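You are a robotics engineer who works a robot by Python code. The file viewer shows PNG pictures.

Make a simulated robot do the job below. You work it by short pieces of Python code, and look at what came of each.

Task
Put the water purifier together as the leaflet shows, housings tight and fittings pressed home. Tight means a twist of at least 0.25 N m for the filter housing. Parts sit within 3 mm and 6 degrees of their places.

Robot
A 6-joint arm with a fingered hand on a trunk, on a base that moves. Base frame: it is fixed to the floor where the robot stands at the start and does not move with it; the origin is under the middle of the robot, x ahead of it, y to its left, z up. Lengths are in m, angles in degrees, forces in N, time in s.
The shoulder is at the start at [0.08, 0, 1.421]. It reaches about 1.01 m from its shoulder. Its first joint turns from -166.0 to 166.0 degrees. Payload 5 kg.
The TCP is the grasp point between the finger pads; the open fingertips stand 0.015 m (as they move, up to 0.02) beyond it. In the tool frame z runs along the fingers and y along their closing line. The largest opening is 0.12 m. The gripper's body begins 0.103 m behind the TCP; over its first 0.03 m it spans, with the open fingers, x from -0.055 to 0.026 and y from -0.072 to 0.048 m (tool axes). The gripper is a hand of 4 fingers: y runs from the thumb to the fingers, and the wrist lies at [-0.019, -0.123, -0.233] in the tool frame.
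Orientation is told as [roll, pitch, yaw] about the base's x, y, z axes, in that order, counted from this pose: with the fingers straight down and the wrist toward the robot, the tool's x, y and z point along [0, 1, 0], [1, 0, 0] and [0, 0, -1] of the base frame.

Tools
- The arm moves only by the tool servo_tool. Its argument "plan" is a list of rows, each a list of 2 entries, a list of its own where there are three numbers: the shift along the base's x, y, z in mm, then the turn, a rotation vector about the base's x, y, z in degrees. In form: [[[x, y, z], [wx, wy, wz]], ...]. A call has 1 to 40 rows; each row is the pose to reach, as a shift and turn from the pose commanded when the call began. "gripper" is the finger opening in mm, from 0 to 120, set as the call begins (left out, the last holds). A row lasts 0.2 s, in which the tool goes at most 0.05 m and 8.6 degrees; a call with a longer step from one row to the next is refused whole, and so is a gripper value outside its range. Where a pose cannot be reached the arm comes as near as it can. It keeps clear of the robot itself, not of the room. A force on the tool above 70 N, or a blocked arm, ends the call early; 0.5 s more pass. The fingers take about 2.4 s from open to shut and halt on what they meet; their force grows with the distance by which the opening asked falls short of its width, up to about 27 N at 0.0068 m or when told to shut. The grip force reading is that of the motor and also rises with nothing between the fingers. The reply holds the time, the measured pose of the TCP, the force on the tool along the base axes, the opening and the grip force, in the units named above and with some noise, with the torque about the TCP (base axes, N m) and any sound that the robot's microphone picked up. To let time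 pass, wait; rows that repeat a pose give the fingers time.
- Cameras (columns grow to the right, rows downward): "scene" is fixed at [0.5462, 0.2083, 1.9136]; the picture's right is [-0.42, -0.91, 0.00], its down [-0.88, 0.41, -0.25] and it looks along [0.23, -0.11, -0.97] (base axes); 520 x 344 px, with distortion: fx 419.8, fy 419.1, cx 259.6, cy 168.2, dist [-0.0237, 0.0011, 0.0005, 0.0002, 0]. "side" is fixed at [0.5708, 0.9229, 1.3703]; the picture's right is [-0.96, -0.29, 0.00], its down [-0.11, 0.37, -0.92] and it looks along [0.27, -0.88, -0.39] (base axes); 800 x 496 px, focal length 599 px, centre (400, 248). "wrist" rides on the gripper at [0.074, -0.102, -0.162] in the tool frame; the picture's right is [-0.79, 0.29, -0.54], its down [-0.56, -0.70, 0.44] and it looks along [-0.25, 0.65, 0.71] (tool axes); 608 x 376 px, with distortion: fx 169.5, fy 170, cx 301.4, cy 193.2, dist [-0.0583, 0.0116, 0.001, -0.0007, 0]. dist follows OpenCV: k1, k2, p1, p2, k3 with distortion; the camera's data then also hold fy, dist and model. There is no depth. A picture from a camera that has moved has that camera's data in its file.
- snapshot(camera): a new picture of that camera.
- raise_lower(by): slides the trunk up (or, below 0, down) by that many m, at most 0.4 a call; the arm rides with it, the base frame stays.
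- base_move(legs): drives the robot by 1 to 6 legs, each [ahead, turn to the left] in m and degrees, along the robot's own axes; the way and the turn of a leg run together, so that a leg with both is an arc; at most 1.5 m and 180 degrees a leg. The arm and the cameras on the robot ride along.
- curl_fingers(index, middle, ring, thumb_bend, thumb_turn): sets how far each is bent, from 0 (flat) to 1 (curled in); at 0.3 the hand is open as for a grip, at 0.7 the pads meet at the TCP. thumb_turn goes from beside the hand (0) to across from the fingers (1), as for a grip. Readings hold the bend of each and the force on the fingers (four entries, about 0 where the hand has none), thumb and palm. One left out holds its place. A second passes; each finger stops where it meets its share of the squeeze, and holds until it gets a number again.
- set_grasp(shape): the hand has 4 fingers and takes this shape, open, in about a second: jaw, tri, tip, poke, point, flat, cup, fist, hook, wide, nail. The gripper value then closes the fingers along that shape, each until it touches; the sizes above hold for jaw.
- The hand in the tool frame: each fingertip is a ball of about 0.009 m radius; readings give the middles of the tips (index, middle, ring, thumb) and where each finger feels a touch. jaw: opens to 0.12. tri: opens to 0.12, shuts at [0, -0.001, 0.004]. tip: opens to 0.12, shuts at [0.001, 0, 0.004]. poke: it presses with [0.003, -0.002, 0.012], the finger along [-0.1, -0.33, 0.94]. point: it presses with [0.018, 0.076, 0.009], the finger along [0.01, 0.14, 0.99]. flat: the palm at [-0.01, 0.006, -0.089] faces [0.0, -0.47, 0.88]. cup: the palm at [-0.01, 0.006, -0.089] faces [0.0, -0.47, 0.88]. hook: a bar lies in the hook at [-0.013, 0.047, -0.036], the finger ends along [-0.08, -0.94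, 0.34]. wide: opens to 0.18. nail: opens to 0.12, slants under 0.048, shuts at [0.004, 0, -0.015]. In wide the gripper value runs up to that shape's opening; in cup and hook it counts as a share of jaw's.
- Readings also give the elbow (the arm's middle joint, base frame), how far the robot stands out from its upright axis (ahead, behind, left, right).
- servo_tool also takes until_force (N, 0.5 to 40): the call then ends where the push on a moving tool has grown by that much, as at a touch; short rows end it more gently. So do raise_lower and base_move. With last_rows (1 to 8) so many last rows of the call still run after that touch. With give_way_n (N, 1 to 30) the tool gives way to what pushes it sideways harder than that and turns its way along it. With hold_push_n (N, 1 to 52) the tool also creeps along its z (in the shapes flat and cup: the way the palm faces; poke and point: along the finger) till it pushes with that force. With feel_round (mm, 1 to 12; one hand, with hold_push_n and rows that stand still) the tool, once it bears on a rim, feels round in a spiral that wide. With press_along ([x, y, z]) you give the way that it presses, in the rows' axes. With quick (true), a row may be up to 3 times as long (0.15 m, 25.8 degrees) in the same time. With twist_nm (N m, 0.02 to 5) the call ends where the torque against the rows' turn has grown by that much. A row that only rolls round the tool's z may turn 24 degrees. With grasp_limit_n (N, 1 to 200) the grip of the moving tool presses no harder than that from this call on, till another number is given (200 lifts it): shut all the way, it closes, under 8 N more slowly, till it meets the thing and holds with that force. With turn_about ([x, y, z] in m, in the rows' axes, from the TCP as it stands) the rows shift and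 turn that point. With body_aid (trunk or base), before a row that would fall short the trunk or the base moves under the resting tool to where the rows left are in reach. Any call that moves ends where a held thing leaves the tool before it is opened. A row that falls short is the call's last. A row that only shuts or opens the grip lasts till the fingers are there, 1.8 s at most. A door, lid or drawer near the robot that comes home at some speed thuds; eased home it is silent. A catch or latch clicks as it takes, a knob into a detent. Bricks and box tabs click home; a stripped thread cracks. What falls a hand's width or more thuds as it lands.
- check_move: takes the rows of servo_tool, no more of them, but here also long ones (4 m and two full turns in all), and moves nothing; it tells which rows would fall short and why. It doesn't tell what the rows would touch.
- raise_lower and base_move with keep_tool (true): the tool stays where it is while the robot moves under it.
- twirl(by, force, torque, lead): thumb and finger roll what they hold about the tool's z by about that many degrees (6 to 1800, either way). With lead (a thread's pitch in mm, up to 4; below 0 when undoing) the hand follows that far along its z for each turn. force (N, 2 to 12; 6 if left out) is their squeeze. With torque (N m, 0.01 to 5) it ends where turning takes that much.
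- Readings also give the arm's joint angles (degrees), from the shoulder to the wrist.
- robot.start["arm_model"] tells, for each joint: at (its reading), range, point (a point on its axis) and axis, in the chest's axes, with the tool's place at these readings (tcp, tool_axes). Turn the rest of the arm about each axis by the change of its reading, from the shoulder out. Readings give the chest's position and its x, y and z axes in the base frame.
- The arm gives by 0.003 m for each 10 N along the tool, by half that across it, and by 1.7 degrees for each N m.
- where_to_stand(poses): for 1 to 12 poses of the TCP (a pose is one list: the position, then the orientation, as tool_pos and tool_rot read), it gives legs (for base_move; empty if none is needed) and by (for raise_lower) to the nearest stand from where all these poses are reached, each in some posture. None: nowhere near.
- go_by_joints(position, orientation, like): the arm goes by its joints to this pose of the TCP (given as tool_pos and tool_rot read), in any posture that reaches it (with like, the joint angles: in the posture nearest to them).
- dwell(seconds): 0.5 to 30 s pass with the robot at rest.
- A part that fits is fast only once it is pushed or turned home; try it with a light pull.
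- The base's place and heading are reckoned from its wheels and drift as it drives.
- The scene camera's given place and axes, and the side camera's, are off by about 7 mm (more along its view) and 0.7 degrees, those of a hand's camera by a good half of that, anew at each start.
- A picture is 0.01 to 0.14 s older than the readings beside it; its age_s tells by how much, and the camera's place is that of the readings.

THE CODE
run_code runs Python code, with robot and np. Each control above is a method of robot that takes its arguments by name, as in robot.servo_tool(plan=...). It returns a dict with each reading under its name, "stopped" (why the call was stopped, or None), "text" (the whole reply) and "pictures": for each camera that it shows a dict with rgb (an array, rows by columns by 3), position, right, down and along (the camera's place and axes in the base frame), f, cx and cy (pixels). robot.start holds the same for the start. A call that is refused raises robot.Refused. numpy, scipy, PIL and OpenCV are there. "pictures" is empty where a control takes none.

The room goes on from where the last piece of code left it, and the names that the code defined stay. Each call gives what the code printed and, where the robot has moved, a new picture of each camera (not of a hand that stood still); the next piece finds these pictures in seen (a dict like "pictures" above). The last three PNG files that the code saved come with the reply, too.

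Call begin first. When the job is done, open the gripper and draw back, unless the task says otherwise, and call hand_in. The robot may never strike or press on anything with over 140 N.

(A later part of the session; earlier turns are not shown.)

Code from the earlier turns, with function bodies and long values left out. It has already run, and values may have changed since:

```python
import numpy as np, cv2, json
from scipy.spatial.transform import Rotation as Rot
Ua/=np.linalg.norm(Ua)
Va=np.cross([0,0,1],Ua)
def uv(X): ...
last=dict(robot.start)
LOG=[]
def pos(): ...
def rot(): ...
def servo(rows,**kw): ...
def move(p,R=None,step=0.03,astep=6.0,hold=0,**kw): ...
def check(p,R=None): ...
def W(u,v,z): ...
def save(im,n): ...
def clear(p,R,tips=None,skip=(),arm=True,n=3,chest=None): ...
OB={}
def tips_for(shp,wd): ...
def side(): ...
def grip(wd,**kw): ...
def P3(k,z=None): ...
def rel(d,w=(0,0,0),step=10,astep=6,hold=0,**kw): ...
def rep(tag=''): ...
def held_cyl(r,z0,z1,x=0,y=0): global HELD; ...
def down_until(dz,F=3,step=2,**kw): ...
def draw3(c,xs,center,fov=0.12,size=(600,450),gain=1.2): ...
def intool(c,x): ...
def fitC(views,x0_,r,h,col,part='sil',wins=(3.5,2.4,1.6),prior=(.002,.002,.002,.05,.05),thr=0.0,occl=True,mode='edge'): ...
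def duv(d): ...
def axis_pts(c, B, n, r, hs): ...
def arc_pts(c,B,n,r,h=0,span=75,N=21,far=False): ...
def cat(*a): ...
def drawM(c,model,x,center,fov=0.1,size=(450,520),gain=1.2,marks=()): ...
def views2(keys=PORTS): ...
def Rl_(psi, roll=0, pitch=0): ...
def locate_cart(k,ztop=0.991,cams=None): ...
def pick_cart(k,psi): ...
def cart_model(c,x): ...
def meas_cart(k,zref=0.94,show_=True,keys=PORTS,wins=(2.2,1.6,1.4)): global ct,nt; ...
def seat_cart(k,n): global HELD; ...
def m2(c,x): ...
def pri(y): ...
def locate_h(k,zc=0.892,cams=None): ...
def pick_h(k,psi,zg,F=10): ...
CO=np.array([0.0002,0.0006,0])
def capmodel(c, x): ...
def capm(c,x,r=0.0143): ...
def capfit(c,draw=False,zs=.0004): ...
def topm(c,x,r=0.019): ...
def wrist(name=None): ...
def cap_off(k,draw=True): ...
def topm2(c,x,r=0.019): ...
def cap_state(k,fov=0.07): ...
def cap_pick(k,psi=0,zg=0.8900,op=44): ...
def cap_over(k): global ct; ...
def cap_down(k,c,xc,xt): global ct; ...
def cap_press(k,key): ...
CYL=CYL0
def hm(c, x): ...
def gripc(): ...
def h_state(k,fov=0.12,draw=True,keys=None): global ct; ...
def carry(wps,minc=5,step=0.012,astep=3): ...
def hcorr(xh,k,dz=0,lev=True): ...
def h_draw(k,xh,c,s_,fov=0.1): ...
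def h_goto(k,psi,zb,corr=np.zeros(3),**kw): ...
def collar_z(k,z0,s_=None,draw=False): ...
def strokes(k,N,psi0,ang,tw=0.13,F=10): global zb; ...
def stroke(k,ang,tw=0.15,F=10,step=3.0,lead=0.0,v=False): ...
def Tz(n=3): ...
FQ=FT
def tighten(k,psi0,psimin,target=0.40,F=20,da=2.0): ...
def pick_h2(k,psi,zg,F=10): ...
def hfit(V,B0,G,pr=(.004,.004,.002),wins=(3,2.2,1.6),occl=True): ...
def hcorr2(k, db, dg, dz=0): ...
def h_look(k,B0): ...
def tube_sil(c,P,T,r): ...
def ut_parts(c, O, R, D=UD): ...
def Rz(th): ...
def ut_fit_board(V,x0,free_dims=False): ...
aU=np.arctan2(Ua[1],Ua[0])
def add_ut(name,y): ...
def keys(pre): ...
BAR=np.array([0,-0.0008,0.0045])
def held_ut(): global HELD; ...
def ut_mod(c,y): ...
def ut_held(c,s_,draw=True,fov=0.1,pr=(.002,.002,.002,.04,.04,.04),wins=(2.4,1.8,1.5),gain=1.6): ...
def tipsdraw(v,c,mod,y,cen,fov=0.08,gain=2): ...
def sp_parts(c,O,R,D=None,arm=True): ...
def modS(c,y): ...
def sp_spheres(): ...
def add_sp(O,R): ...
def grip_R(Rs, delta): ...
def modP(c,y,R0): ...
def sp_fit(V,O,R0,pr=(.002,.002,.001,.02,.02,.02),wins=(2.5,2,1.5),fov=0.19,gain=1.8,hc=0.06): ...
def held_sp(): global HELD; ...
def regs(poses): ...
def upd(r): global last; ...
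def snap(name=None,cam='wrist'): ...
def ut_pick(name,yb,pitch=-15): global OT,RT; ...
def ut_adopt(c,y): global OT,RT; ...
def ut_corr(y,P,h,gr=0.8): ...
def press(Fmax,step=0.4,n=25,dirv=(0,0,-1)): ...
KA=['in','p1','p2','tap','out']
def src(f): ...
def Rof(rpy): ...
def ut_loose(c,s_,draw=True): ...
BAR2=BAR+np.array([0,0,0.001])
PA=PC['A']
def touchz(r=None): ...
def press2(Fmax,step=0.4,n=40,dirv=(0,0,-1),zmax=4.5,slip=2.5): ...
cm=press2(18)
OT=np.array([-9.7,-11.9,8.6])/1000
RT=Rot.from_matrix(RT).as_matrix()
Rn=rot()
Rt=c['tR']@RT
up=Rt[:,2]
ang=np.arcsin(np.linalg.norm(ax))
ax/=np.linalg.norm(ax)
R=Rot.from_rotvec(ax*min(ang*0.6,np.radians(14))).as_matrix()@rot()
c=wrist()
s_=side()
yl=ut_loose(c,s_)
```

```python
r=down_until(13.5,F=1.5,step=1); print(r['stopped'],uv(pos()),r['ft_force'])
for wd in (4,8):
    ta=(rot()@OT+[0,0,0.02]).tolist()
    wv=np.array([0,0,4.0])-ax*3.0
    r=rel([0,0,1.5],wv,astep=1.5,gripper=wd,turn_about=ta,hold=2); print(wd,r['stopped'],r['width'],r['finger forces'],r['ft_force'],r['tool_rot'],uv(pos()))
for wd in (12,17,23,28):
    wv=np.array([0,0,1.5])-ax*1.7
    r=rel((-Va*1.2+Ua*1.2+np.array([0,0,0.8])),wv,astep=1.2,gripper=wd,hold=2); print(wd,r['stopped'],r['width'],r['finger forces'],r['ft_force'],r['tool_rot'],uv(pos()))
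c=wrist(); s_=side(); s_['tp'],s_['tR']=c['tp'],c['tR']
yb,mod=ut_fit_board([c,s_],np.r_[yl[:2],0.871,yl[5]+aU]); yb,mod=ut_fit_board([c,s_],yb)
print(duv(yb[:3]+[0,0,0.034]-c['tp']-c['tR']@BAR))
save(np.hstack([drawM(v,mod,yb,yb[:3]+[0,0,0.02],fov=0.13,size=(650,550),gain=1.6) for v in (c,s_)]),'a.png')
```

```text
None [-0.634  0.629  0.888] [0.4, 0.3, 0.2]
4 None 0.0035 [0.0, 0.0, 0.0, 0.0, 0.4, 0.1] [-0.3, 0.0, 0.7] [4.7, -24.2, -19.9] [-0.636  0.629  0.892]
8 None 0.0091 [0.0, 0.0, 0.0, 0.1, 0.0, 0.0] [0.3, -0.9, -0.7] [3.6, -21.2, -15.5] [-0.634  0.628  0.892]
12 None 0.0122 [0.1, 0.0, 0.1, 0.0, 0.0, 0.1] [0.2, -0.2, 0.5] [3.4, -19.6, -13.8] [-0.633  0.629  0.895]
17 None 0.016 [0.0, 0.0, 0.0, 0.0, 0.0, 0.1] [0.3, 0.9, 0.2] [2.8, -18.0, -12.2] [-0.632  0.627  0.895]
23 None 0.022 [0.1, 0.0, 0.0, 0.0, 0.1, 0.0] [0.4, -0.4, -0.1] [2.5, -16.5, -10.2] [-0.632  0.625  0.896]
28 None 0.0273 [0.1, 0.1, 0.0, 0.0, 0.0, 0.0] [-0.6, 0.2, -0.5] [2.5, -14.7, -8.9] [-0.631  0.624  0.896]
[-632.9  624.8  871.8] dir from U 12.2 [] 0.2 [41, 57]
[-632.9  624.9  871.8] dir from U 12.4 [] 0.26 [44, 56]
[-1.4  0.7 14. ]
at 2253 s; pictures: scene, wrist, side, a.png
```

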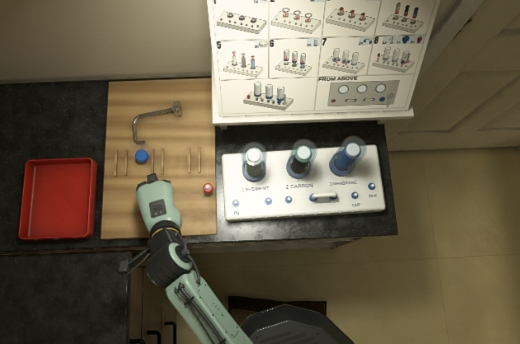

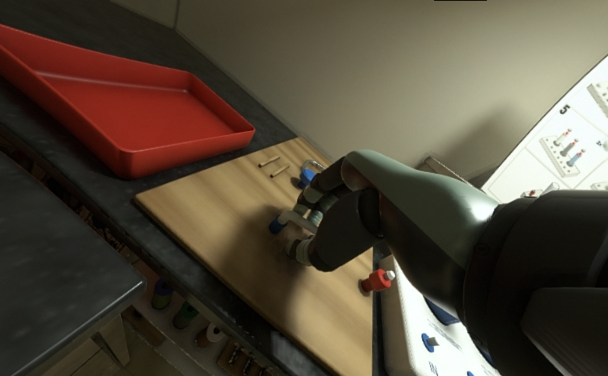

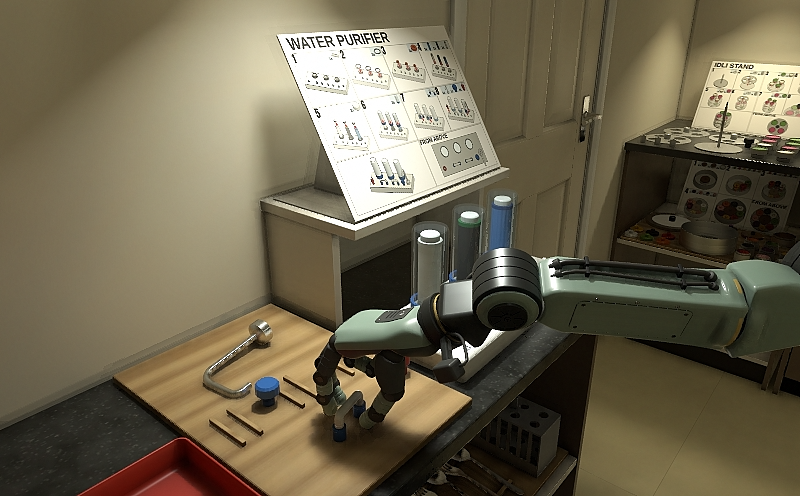

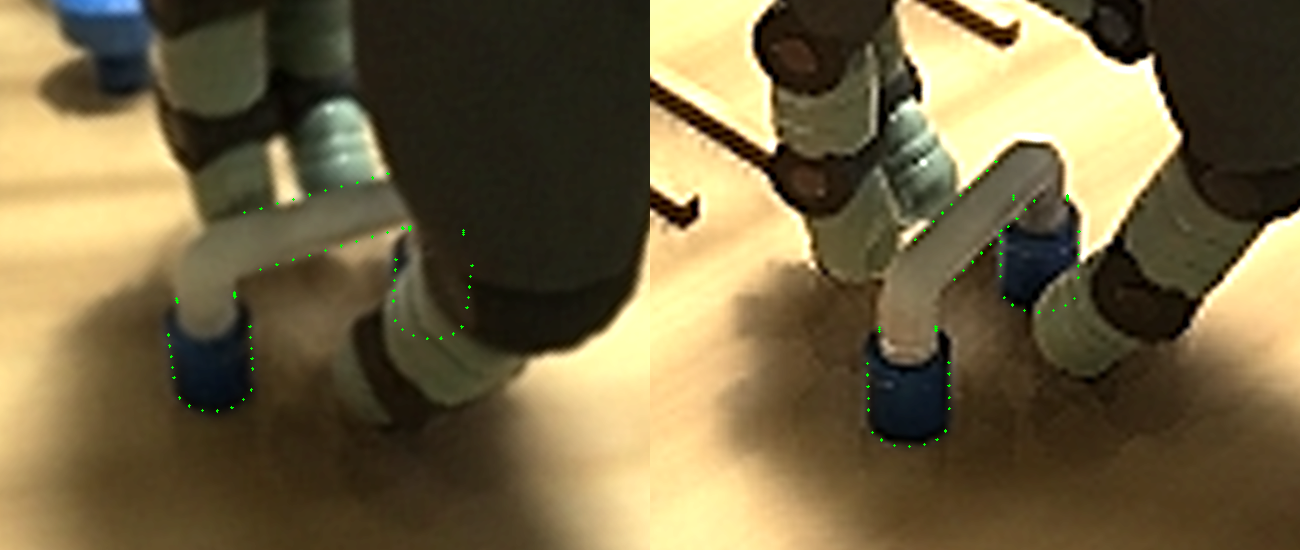

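```python
HELD=[]
psi=np.degrees(yb[3]-aU); R=Rl_(psi,0,-15)
r=move(yb[:3]+[0,0,0.034]-R@BAR2,R,step=0.003,astep=1,hold=2,gripper=24); print(r['stopped'],r['tool_rot'])
c=wrist(); s_=side(); s_['tp'],s_['tR']=c['tp'],c['tR']
yb,mod=ut_fit_board([c,s_],yb); d=yb[:3]+[0,0,0.034]-c['tp']-c['tR']@BAR2; print(duv(d))
if abs(d[2])>0.0012 or abs(d@Va)>0.002:
    rel(d*800,step=0.5,hold=2); c=wrist(); s_=side(); s_['tp'],s_['tR']=c['tp'],c['tR']
    yb,mod=ut_fit_board([c,s_],yb); d=yb[:3]+[0,0,0.034]-c['tp']-c['tR']@BAR2; print(duv(d))
grip(0,grasp_limit_n=5); grip(0,grasp_limit_n=12); rep()
c=wrist(); s_=side(); s_['tp'],s_['tR']=c['tp'],c['tR']; yb,mod=ut_fit_board([c,s_],yb)
OT=c['tR'].T@(yb[:3]-c['tp']); RT=c['tR'].T@Rz(yb[3]); print(OT*1000)
save(np.hstack([drawM(v,mod,yb,yb[:3]+[0,0,0.025],fov=0.1,size=(650,550),gain=1.6) for v in (c,s_)]),'a.png')
```

```text
None [-0.1, -15.1, -9.2]
[-632.8  624.9  871.6] dir from U 12.0 [] 0.19 [38, 50]
[-0.4 -1.  -0.5]
 uvz [-0.632, 0.625, 0.912] psi 12.5 rp [-0.1, -15.1] F [-0.18, 0.13, 0.43] T [-0.03, -0.01, 0.02] w 0.0053 g 11.8 ff [6.5, 5.0, 0.0, 0.1, 11.5, 0.0] ['touch: [[0.0124, 0.0034, 0.0047], [-0.0118, 0.0053, 0.0042], -, [-0.0001, -0.0077, 0.0049]]']
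[-632.8  625.   871.7] dir from U 15.5 [] 0.19 [29, 34]
[  0.6943 -10.3326  38.3294]
at 2257 s; pictures: scene, wrist, side, a.png
```

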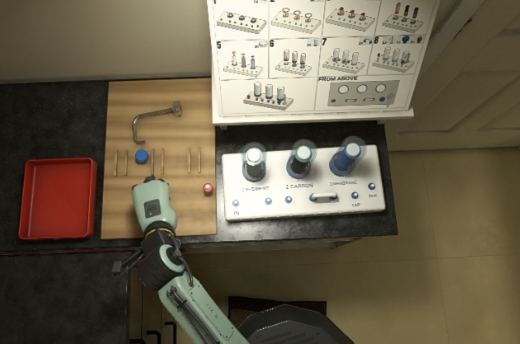

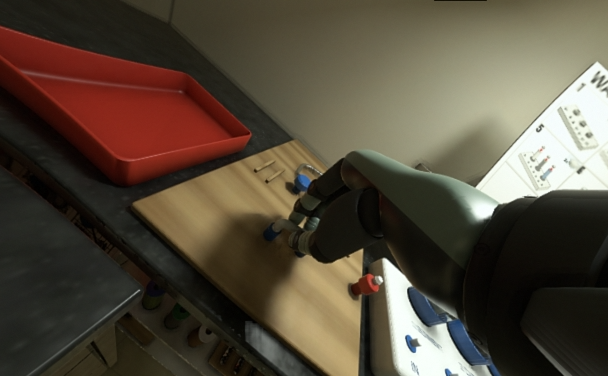

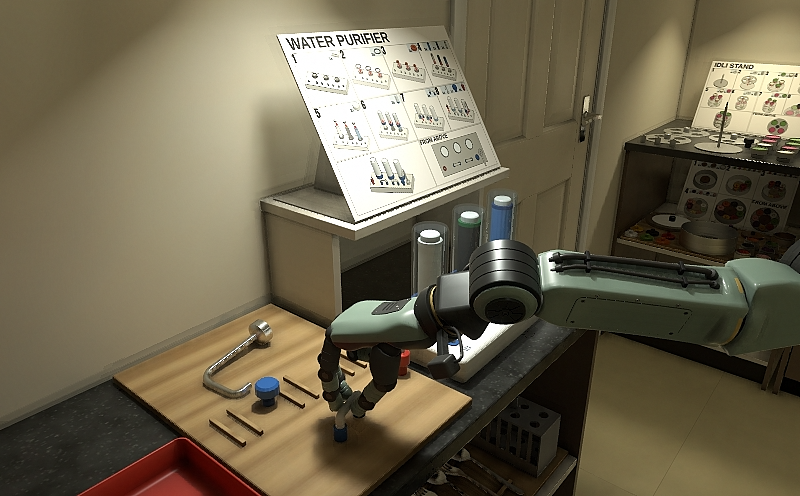

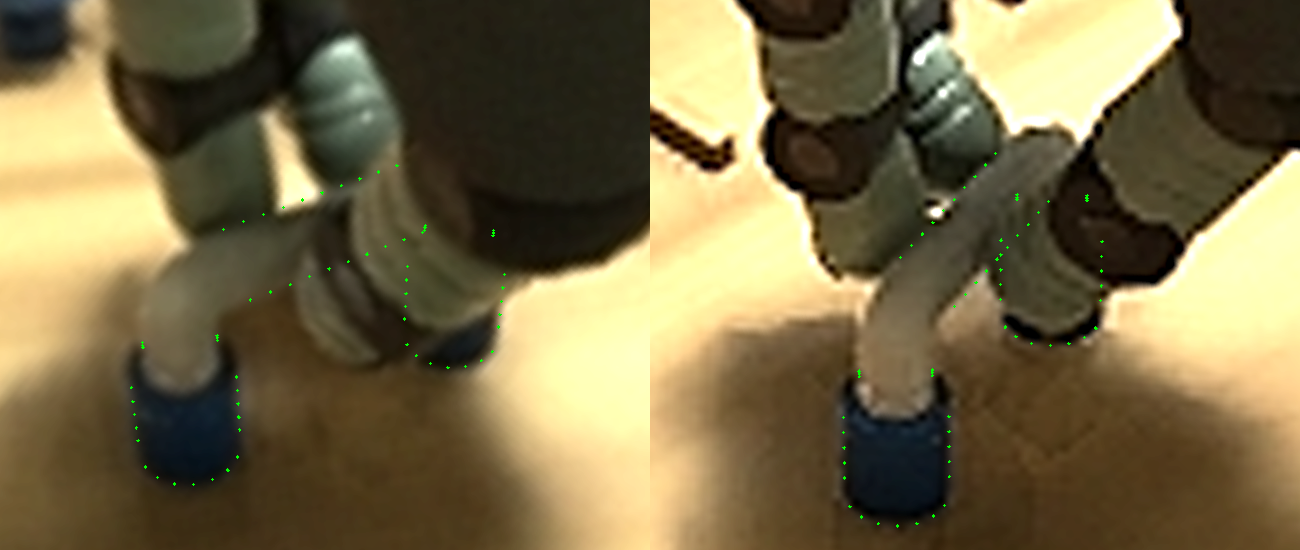

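```python
_upd0=upd
HEARD=[]
def upd(r):
    r=_upd0(r)
    for x in r.get('text','').split('\n'):
        if 'heard' in x: print('   >>>',x,r.get('clock')); HEARD.append((r.get('clock'),x))
    return r
held_ut()
r=rel([0,0,30],step=5); print(r['stopped'],r['width'],r['finger forces'])
Rw=Rz(aU)@RT.T
ph=PA+[0,0,0.028]-Rw@OT
carry([(W(-0.62,0.60,1.0),rot()),(W(-0.5,0.585,1.01),Rw),(W(-0.33,0.585,1.01),Rw),(ph+[0,0,0.02],Rw),(ph,Rw)],step=0.012)
upd(robot.dwell(seconds=0.5))
c,s_=views2(KA); y=ut_held(c,s_,draw=False); ut_adopt(c,y)
c,s_=views2(KA); y=ut_held(c,s_,draw=False); ut_adopt(c,y)
r=ut_corr(y,PA,0.0155); print(r['stopped'])
c,s_=views2(KA); y=ut_held(c,s_); print('err',duv(y[:3]-PA))
```

```text
None 0.0053 [6.3, 5.0, 0.1, 0.0, 11.5, 0.0]
[-0.622  0.6    1.001] 0.0053 [6.2, 4.9, 0.0, 0.0, 11.5, 0.0] []
[-0.498  0.586  1.011] 0.0056 [6.8, 5.7, 0.0, 0.0, 12.5, 0.0] []
[-0.331  0.585  1.01 ] 0.0056 [6.9, 5.6, 0.0, 0.0, 12.7, 0.1] []
[-0.328  0.603  0.992] 0.0056 [6.9, 5.7, 0.0, 0.1, 12.6, 0.0] []
[-0.326  0.603  0.972] 0.0056 [6.9, 5.7, 0.1, 0.0, 12.5, 0.0] []
  loc [-0.39 -1.11  0.23] [-0.03  0.01 -0.06] ['in', 'p1', 'p2', 'tap', 'out'] 0.17
 tube [-324.6  604.5  931.8] rot uvz [-1.3 -0.2 -1.4] moved [ 0.2  1.9 -1.1] 0.12 [31, 41]
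  loc [-0.35 -1.08  0.2 ] [-0.04  0.01 -0.07] ['in', 'p1', 'p2', 'tap', 'out'] 0.16
 tube [-324.6  604.5  931.7] rot uvz [-1.5 -0.2 -1.5] moved [ 0. -0. -0.] 0.12 [31, 41]
None
  loc [0.21 0.12 0.41] [-0.02  0.01 -0.01] ['in', 'p1', 'p2', 'tap', 'out'] 0.19
 tube [-328.   603.1  921.5] rot uvz [0.1 0.3 0.2] moved [ 0.6 -1.3  0.1] 0.12 [29, 40]
err [-0.7  0.1 16.5]
at 2270 s; pictures: scene, wrist, side, a.png
```

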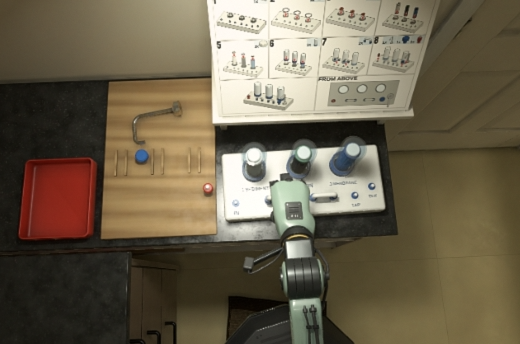

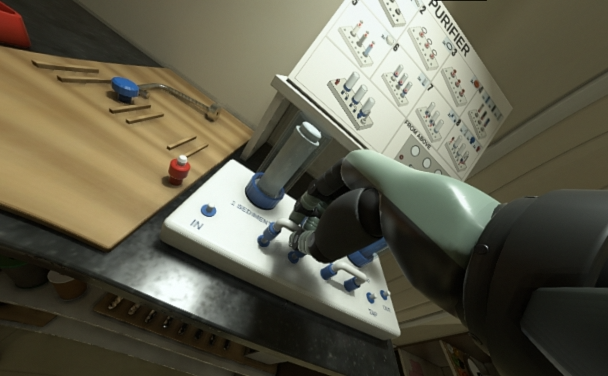

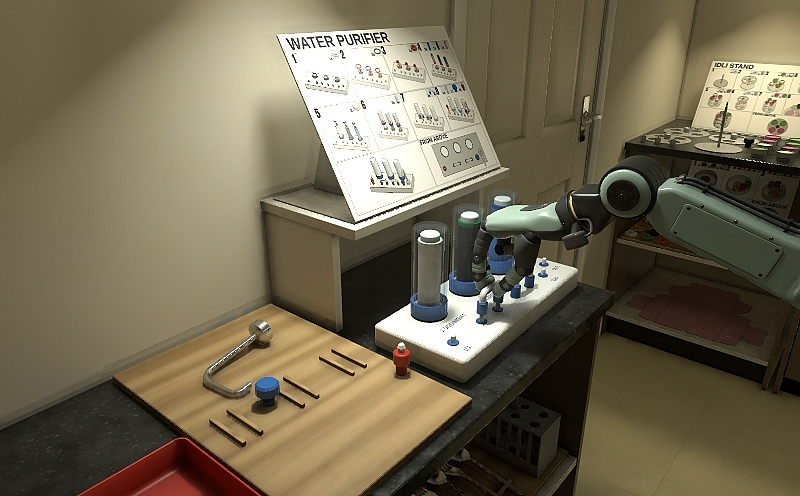

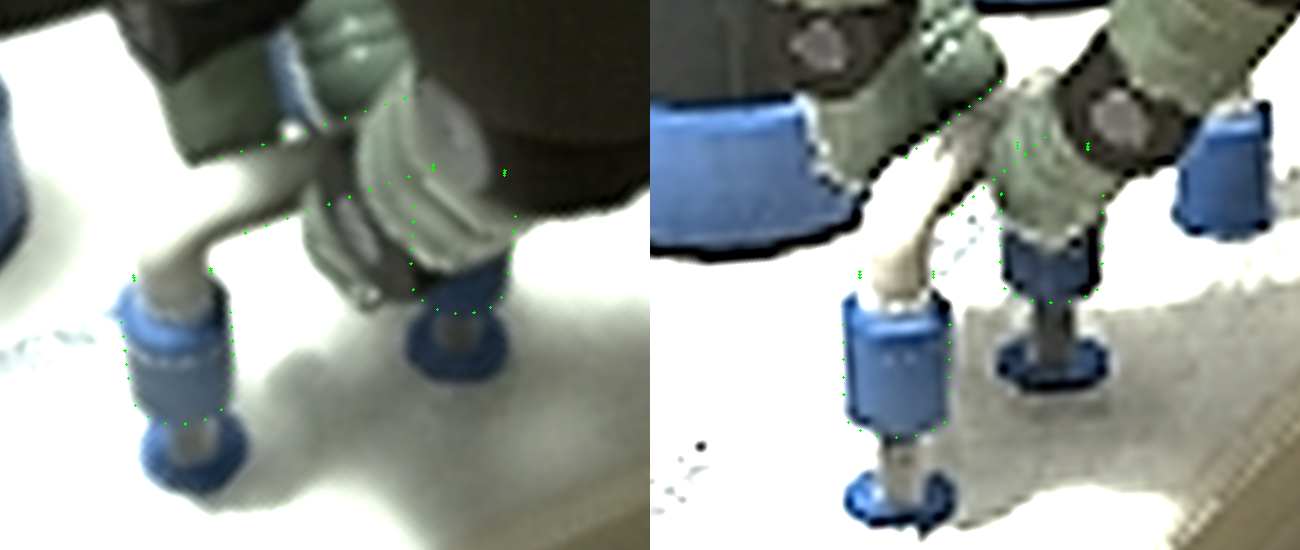

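```python
def seat(h_mm,Fmax=5,side_=(0,0)):
    # lower until snap or force
    n0=len(HEARD); z_a=pos()[2]
    r=rel(np.array([0,0,-(h_mm-2.0)])+side_[0]*Ua+side_[1]*Va,step=0.7,until_force=2.5); print(r['stopped'],r['ft_force'],'height now',round(h_mm+(pos()[2]-z_a)*1000,1))
    if r['stopped']: return False
    for i in range(16):
        if len(HEARD)>n0: break
        r=servo([[[0,0,-0.4],[0,0,0]]]*3); F=r['mean force']; print(i,round(h_mm+(pos()[2]-z_a)*1000,1),F,touchz())
        if F[2]>Fmax: break
    return len(HEARD)>n0
ok=seat((y[2]-0.905)*1000,side_=(0.5,-0.2)); print(ok); FQ()
c,s_=views2(['in','tap','out']); y=ut_held(c,s_); print('err',duv(y[:3]-PA))
```

```text
stopped in row 11: the force on the tool changed by as much as was asked; the commanded pose now lies on the row's line, as far along as the tool got [-0.1, -0.6, -0.5] height now 11.3
False
F uvz [ 0.46  0.39 -0.33] T [ 0.01 -0.02  0.01] pos [24.9 -2.1 51.9] psi -1.7 [0.4, -16.4] ff [6.8, 6.1, 0.0, 0.1, 12.3] []
  loc [-0.82 -1.08  1.08] [-0.07  0.01  0.01] ['in', 'tap', 'out'] 0.17
 tube [-327.1  603.   916.2] rot uvz [1.1 0.1 0. ] moved [ 0.7 -0.7 -0.9] 0.13 [30, 38]
err [ 0.2  0.  11.2]
at 2274 s; pictures: scene, wrist, side, a.png
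```

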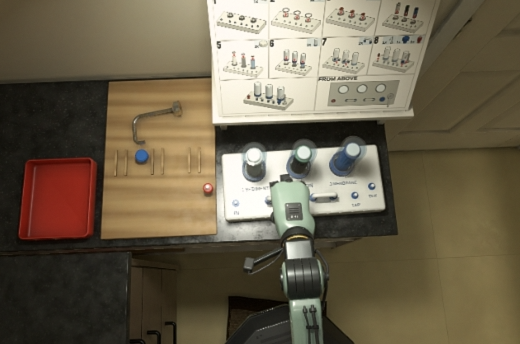

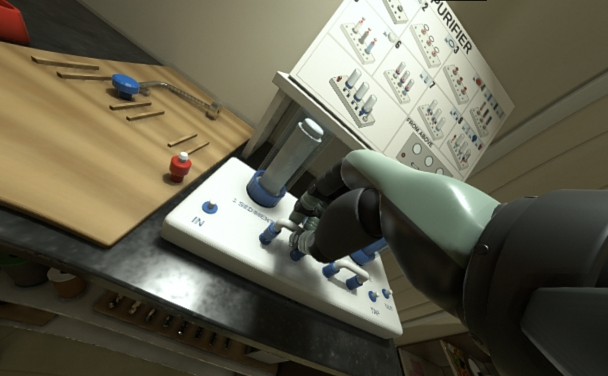

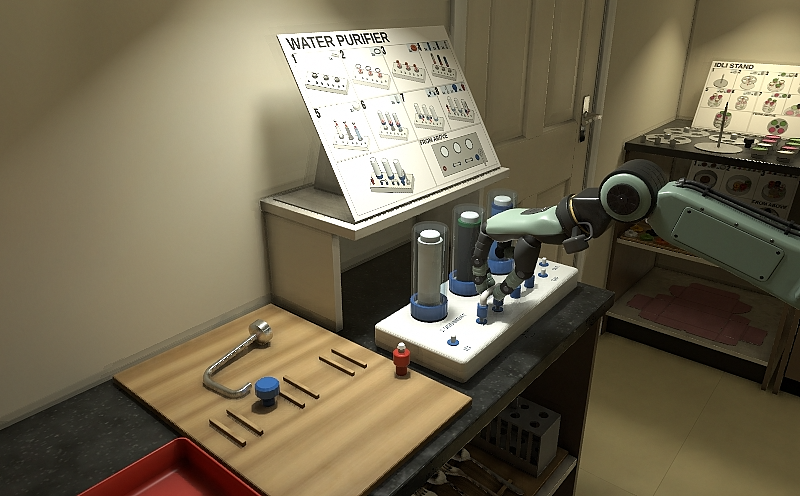

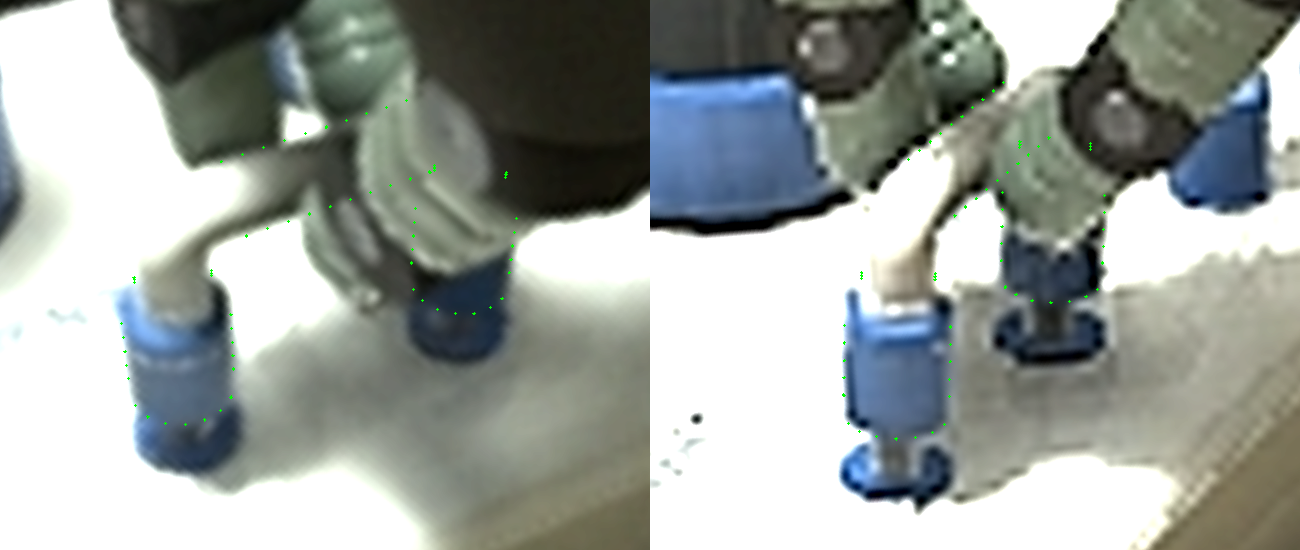

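```python
def spiral(rad=1.0,down=2.5,N=24,turns=2,**kw):
    rows=[]
    for i in range(1,N+1):
        f=i/N; a=2*np.pi*turns*f; rr=rad*min(1,2*f)*(1 if i<N-2 else (N-i)/3)
        rows.append([(rr*(np.cos(a)*Ua+np.sin(a)*Va)+np.array([0,0,-down*f])).tolist(),[0,0,0]])
    return servo(rows+[rows[-1]]*2,**kw)
z_a=pos()[2]
r=spiral(1.0,2.5); print(r['stopped'],r['mean force'],(pos()[2]-z_a)*1000,touchz())
c,s_=views2(['in','tap','out']); y=ut_held(c,s_); print('err',duv(y[:3]-PA))
```

```text
None [0.37, -0.8, 0.03] -1.5999999999999348 [4.9, 4.7, 5.3]
  loc [-1.16 -0.64 -0.4 ] [ 0.   -0.   -0.04] ['in', 'tap', 'out'] 0.15
 tube [-327.2  603.   912.9] rot uvz [0.9 0.9 0.1] moved [ 0.8 -0.2 -0.8] 0.24 [27, 37]
err [ 0.  -0.   7.9]
at 2279 s; pictures: scene, wrist, side, a.png
```

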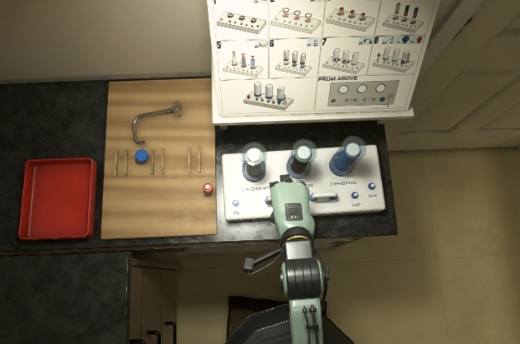

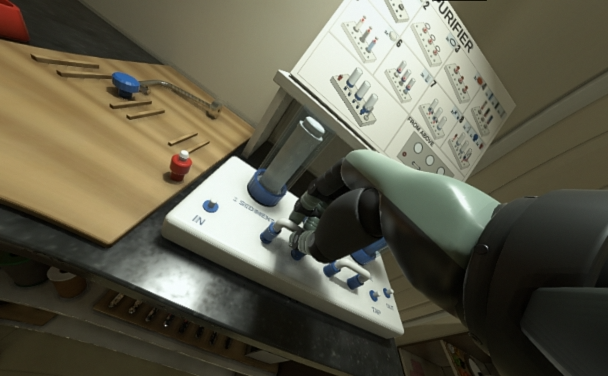

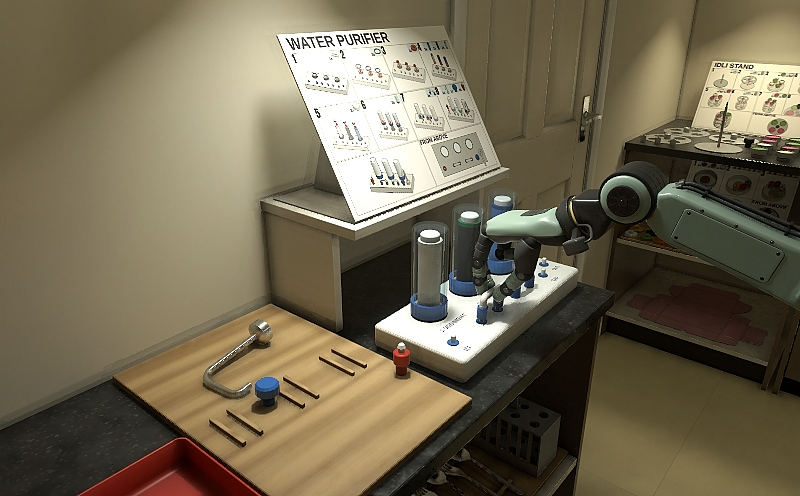

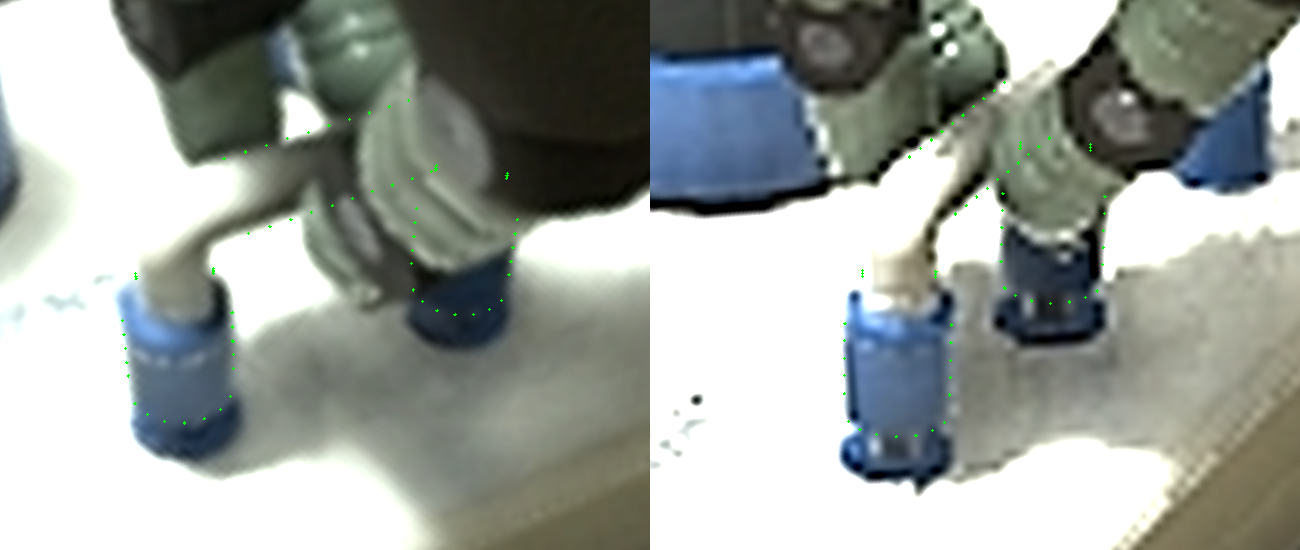

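```python
ok=seat(8.0); print(ok); FQ()
c,s_=views2(['in','tap','out']); y=ut_held(c,s_); print('err',duv(y[:3]-PA))
```

```text
>>> heard: snap 2281.6
stopped in row 9: the force on the tool changed by as much as was asked; the commanded pose now lies on the row's line, as far along as the tool got [2.3, -1.8, -0.4] height now 1.1
False
F uvz [ 1.25  2.44 -0.44] T [ 0.02 -0.01  0.01] pos [24.7 -1.1 43.5] psi -1.7 [0.3, -16.4] ff [7.0, 6.2, 0.1, 0.1, 10.6] []
  loc [-0.29 -0.32 -0.39] [ 0.01 -0.   -0.03] ['in', 'tap', 'out'] 0.16
 tube [-327.3  602.5  904.8] rot uvz [-3.1  0.8  0.3] moved [ 0.6 -2.  -2.2] 0.23 [30, 39]
err [-0.  -0.5 -0.2]
at 2282 s; pictures: scene, wrist, side, a.png
```

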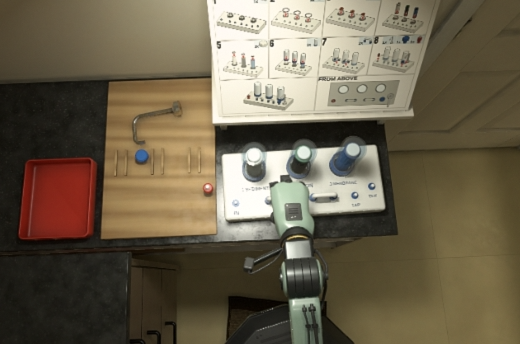

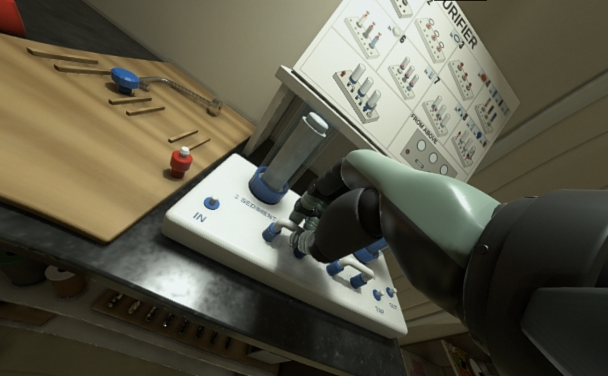

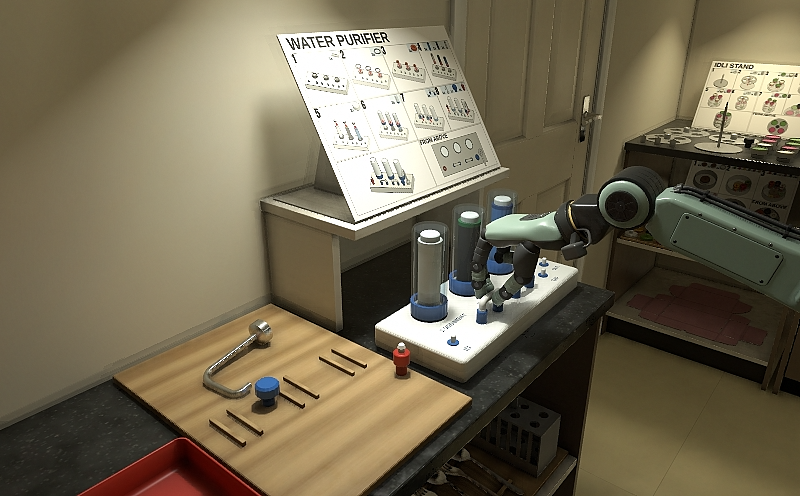

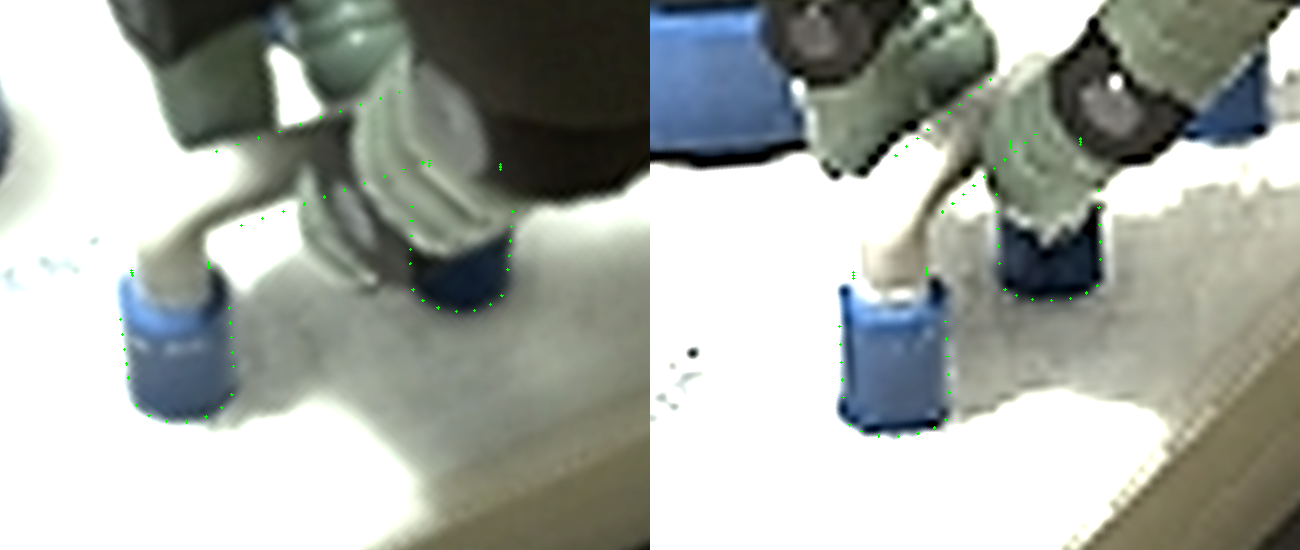

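```python
cm=press2(4,step=0.5,n=10,zmax=2.0,slip=1.5)
rel([0,0,cm],step=1,hold=1)
cu=press2(2.5,step=0.5,n=8,dirv=(0,0,1),zmax=2.0,slip=1.5)
rel([0,0,-cu],step=1,hold=1); FQ()
grip(24); rep()
HELD=[]
r=rel([0,0,25],step=4,until_force=2); print(r['stopped'])
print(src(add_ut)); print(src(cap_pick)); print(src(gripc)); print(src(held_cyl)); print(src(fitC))
```

```text
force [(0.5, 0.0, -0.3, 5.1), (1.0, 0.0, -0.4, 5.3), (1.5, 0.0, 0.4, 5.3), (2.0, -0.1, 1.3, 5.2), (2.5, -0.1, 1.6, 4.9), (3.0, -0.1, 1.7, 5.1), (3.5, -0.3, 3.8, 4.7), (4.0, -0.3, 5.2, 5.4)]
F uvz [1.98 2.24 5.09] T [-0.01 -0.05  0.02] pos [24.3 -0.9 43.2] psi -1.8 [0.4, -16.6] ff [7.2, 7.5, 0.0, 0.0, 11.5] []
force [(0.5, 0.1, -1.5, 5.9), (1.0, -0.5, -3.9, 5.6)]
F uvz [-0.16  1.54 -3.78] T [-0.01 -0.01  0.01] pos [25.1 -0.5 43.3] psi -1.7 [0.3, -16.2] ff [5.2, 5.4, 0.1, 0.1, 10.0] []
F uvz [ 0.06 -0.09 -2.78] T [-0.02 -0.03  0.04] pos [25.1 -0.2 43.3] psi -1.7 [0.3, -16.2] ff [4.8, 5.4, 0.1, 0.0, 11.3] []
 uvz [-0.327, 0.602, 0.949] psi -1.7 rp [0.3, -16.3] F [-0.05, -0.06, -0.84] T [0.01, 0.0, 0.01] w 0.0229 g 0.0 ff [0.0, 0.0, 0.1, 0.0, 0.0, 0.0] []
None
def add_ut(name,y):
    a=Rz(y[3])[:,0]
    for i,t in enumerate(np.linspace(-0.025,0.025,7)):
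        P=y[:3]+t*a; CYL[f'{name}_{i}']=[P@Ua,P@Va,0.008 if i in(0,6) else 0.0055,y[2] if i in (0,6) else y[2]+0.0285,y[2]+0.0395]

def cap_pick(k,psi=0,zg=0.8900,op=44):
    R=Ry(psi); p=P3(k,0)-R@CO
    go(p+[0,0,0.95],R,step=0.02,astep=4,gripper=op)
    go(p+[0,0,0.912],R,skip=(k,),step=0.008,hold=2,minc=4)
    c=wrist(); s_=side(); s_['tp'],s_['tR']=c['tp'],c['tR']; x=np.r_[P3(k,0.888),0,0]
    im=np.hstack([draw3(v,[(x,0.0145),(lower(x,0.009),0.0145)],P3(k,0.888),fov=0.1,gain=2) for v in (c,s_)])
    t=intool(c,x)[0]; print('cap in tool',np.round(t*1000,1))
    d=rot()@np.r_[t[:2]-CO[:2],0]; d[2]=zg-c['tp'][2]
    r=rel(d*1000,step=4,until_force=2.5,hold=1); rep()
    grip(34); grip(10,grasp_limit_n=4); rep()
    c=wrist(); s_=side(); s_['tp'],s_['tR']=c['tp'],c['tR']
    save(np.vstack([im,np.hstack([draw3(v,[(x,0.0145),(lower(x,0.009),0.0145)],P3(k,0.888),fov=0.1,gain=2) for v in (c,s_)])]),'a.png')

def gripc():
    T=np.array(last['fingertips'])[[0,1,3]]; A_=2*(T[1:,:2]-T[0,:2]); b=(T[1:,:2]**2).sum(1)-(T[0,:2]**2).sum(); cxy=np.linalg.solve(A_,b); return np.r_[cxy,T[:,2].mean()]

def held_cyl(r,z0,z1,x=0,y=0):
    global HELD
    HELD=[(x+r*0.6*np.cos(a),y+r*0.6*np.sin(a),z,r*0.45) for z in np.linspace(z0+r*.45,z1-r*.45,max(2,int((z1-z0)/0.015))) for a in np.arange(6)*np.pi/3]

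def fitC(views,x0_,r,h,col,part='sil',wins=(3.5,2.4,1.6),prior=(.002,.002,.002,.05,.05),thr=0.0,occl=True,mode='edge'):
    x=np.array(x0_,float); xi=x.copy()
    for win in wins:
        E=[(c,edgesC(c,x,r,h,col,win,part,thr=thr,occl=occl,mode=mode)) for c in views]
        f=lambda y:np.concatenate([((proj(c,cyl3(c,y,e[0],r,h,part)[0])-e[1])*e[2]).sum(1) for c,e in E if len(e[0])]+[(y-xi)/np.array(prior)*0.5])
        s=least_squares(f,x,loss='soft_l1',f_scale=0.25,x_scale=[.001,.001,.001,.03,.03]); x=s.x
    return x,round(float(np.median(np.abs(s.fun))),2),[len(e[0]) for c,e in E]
at 2296 s; pictures: scene, wrist, side
```

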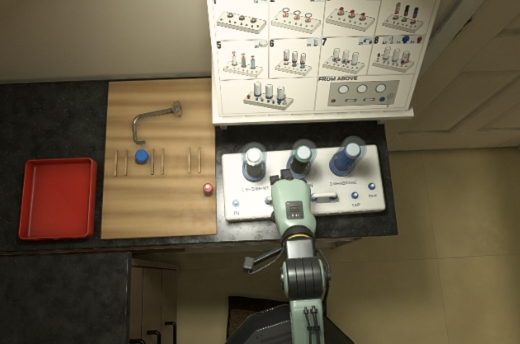

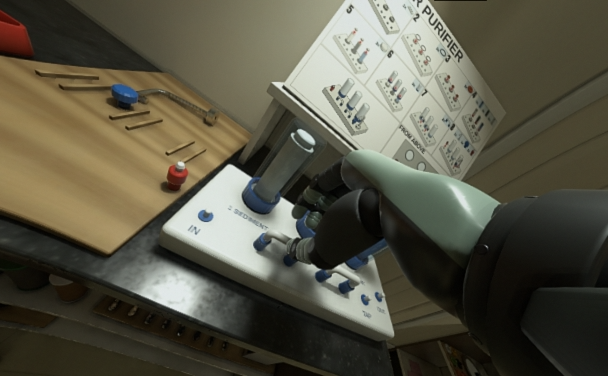

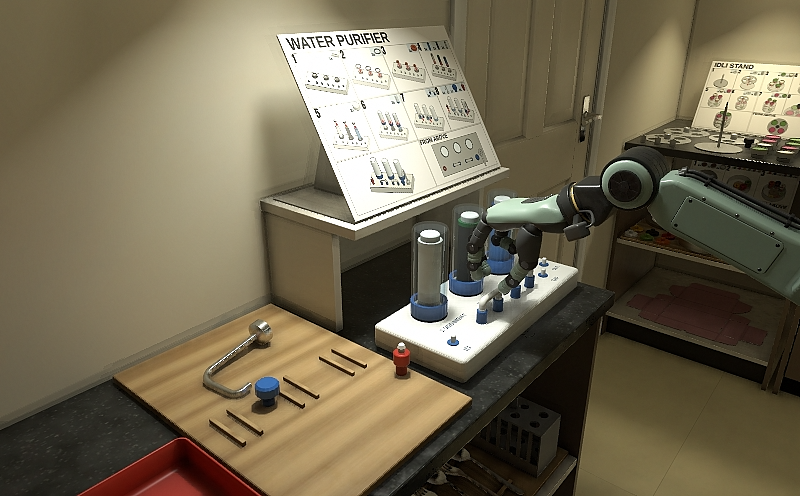

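```python
add_ut('uA',np.r_[PA,aU]); print(CO, CYL['red'],CYL['knob'],OB['red'],OB['knob'])
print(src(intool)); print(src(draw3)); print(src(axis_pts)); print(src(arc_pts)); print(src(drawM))
tp=tips_for('tri',30); print(tp)
for nm,k,zg in (('red','in',0.905+0.027),('knob','tap',0.905+0.024)):
  for pitch in (0,-8,-15):
    for psi in (-20,0,20):
        R=Rl_(psi,0,pitch); p=P3(k,zg)-R@np.array([CO[0],CO[1],0.0045])
        print(nm,pitch,psi,clear(p,R,tips=tp,skip=('pin_'+k,)),check(p,R).split('\n')[0][:40])
```

```text
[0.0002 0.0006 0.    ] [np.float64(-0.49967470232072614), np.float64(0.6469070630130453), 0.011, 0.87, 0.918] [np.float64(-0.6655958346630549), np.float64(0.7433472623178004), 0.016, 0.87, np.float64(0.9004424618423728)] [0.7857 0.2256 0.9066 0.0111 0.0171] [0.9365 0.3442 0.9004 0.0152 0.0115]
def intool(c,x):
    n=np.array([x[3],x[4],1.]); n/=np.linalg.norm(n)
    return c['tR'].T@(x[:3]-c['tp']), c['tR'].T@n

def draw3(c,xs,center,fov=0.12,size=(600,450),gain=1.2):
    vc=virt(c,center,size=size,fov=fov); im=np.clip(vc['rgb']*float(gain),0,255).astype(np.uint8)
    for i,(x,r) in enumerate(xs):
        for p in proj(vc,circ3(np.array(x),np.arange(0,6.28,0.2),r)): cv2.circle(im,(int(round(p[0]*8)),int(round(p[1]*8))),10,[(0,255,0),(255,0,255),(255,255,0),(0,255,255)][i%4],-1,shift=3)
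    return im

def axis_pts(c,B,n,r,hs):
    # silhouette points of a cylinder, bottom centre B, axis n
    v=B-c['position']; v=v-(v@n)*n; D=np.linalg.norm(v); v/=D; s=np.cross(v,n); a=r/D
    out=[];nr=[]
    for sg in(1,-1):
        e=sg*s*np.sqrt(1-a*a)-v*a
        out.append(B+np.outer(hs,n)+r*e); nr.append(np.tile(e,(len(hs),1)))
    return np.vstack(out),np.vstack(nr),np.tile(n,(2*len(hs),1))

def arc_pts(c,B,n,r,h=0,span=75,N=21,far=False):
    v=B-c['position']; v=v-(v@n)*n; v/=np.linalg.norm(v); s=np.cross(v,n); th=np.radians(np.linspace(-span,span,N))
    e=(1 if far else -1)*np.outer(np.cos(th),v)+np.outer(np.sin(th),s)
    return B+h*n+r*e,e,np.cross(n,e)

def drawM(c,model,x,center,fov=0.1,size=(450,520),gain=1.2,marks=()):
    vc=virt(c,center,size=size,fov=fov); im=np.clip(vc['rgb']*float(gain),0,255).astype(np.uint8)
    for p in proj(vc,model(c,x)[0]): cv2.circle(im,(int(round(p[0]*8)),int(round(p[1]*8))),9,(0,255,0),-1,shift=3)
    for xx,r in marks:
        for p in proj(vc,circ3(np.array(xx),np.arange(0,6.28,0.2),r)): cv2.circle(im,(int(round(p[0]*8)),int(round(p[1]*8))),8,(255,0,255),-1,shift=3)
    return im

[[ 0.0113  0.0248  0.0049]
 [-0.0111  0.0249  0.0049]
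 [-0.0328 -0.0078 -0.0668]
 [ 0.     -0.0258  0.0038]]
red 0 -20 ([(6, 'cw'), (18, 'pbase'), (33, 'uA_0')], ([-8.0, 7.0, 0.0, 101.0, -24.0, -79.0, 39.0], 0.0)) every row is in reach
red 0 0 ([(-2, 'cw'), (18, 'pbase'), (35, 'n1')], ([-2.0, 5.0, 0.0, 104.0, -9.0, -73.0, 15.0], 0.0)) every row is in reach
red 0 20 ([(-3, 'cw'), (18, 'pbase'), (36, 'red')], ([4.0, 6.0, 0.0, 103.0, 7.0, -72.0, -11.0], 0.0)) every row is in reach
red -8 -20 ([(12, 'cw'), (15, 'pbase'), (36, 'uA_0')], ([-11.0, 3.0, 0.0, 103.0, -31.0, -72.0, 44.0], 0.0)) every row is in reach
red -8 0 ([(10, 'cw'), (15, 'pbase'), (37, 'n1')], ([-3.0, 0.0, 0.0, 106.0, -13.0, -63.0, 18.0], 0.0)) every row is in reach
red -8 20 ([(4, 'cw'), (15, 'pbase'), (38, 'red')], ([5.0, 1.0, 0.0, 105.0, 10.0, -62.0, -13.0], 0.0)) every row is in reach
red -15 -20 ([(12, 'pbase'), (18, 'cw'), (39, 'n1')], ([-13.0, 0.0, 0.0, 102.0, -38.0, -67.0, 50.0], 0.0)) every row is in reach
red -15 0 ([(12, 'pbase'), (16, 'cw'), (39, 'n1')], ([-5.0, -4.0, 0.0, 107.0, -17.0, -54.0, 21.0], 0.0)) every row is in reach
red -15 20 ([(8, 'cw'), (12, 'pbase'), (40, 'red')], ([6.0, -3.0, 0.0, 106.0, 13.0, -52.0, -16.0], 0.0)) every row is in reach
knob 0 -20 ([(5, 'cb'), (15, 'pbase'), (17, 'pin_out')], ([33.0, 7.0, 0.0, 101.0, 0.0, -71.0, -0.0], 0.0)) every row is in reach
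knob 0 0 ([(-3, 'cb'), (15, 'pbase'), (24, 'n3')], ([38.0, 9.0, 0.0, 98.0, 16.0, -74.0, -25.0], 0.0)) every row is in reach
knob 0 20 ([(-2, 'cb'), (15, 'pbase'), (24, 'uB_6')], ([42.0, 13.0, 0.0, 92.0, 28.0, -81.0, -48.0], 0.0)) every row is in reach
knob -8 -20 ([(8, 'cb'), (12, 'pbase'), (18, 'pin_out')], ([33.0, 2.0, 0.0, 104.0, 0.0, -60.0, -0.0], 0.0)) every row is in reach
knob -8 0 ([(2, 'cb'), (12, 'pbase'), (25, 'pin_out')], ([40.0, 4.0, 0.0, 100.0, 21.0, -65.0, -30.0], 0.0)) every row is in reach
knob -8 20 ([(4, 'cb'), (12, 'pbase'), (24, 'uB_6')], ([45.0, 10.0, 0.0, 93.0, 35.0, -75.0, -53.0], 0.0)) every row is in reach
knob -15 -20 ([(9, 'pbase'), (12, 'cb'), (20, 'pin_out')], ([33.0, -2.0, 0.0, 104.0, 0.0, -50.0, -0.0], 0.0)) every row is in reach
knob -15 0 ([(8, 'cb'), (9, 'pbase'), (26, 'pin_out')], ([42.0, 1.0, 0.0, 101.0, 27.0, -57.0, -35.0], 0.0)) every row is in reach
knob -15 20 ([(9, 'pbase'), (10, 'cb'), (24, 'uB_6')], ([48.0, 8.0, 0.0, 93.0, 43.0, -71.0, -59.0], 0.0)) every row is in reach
at 2296 s; pictures: scene, wrist, side
```

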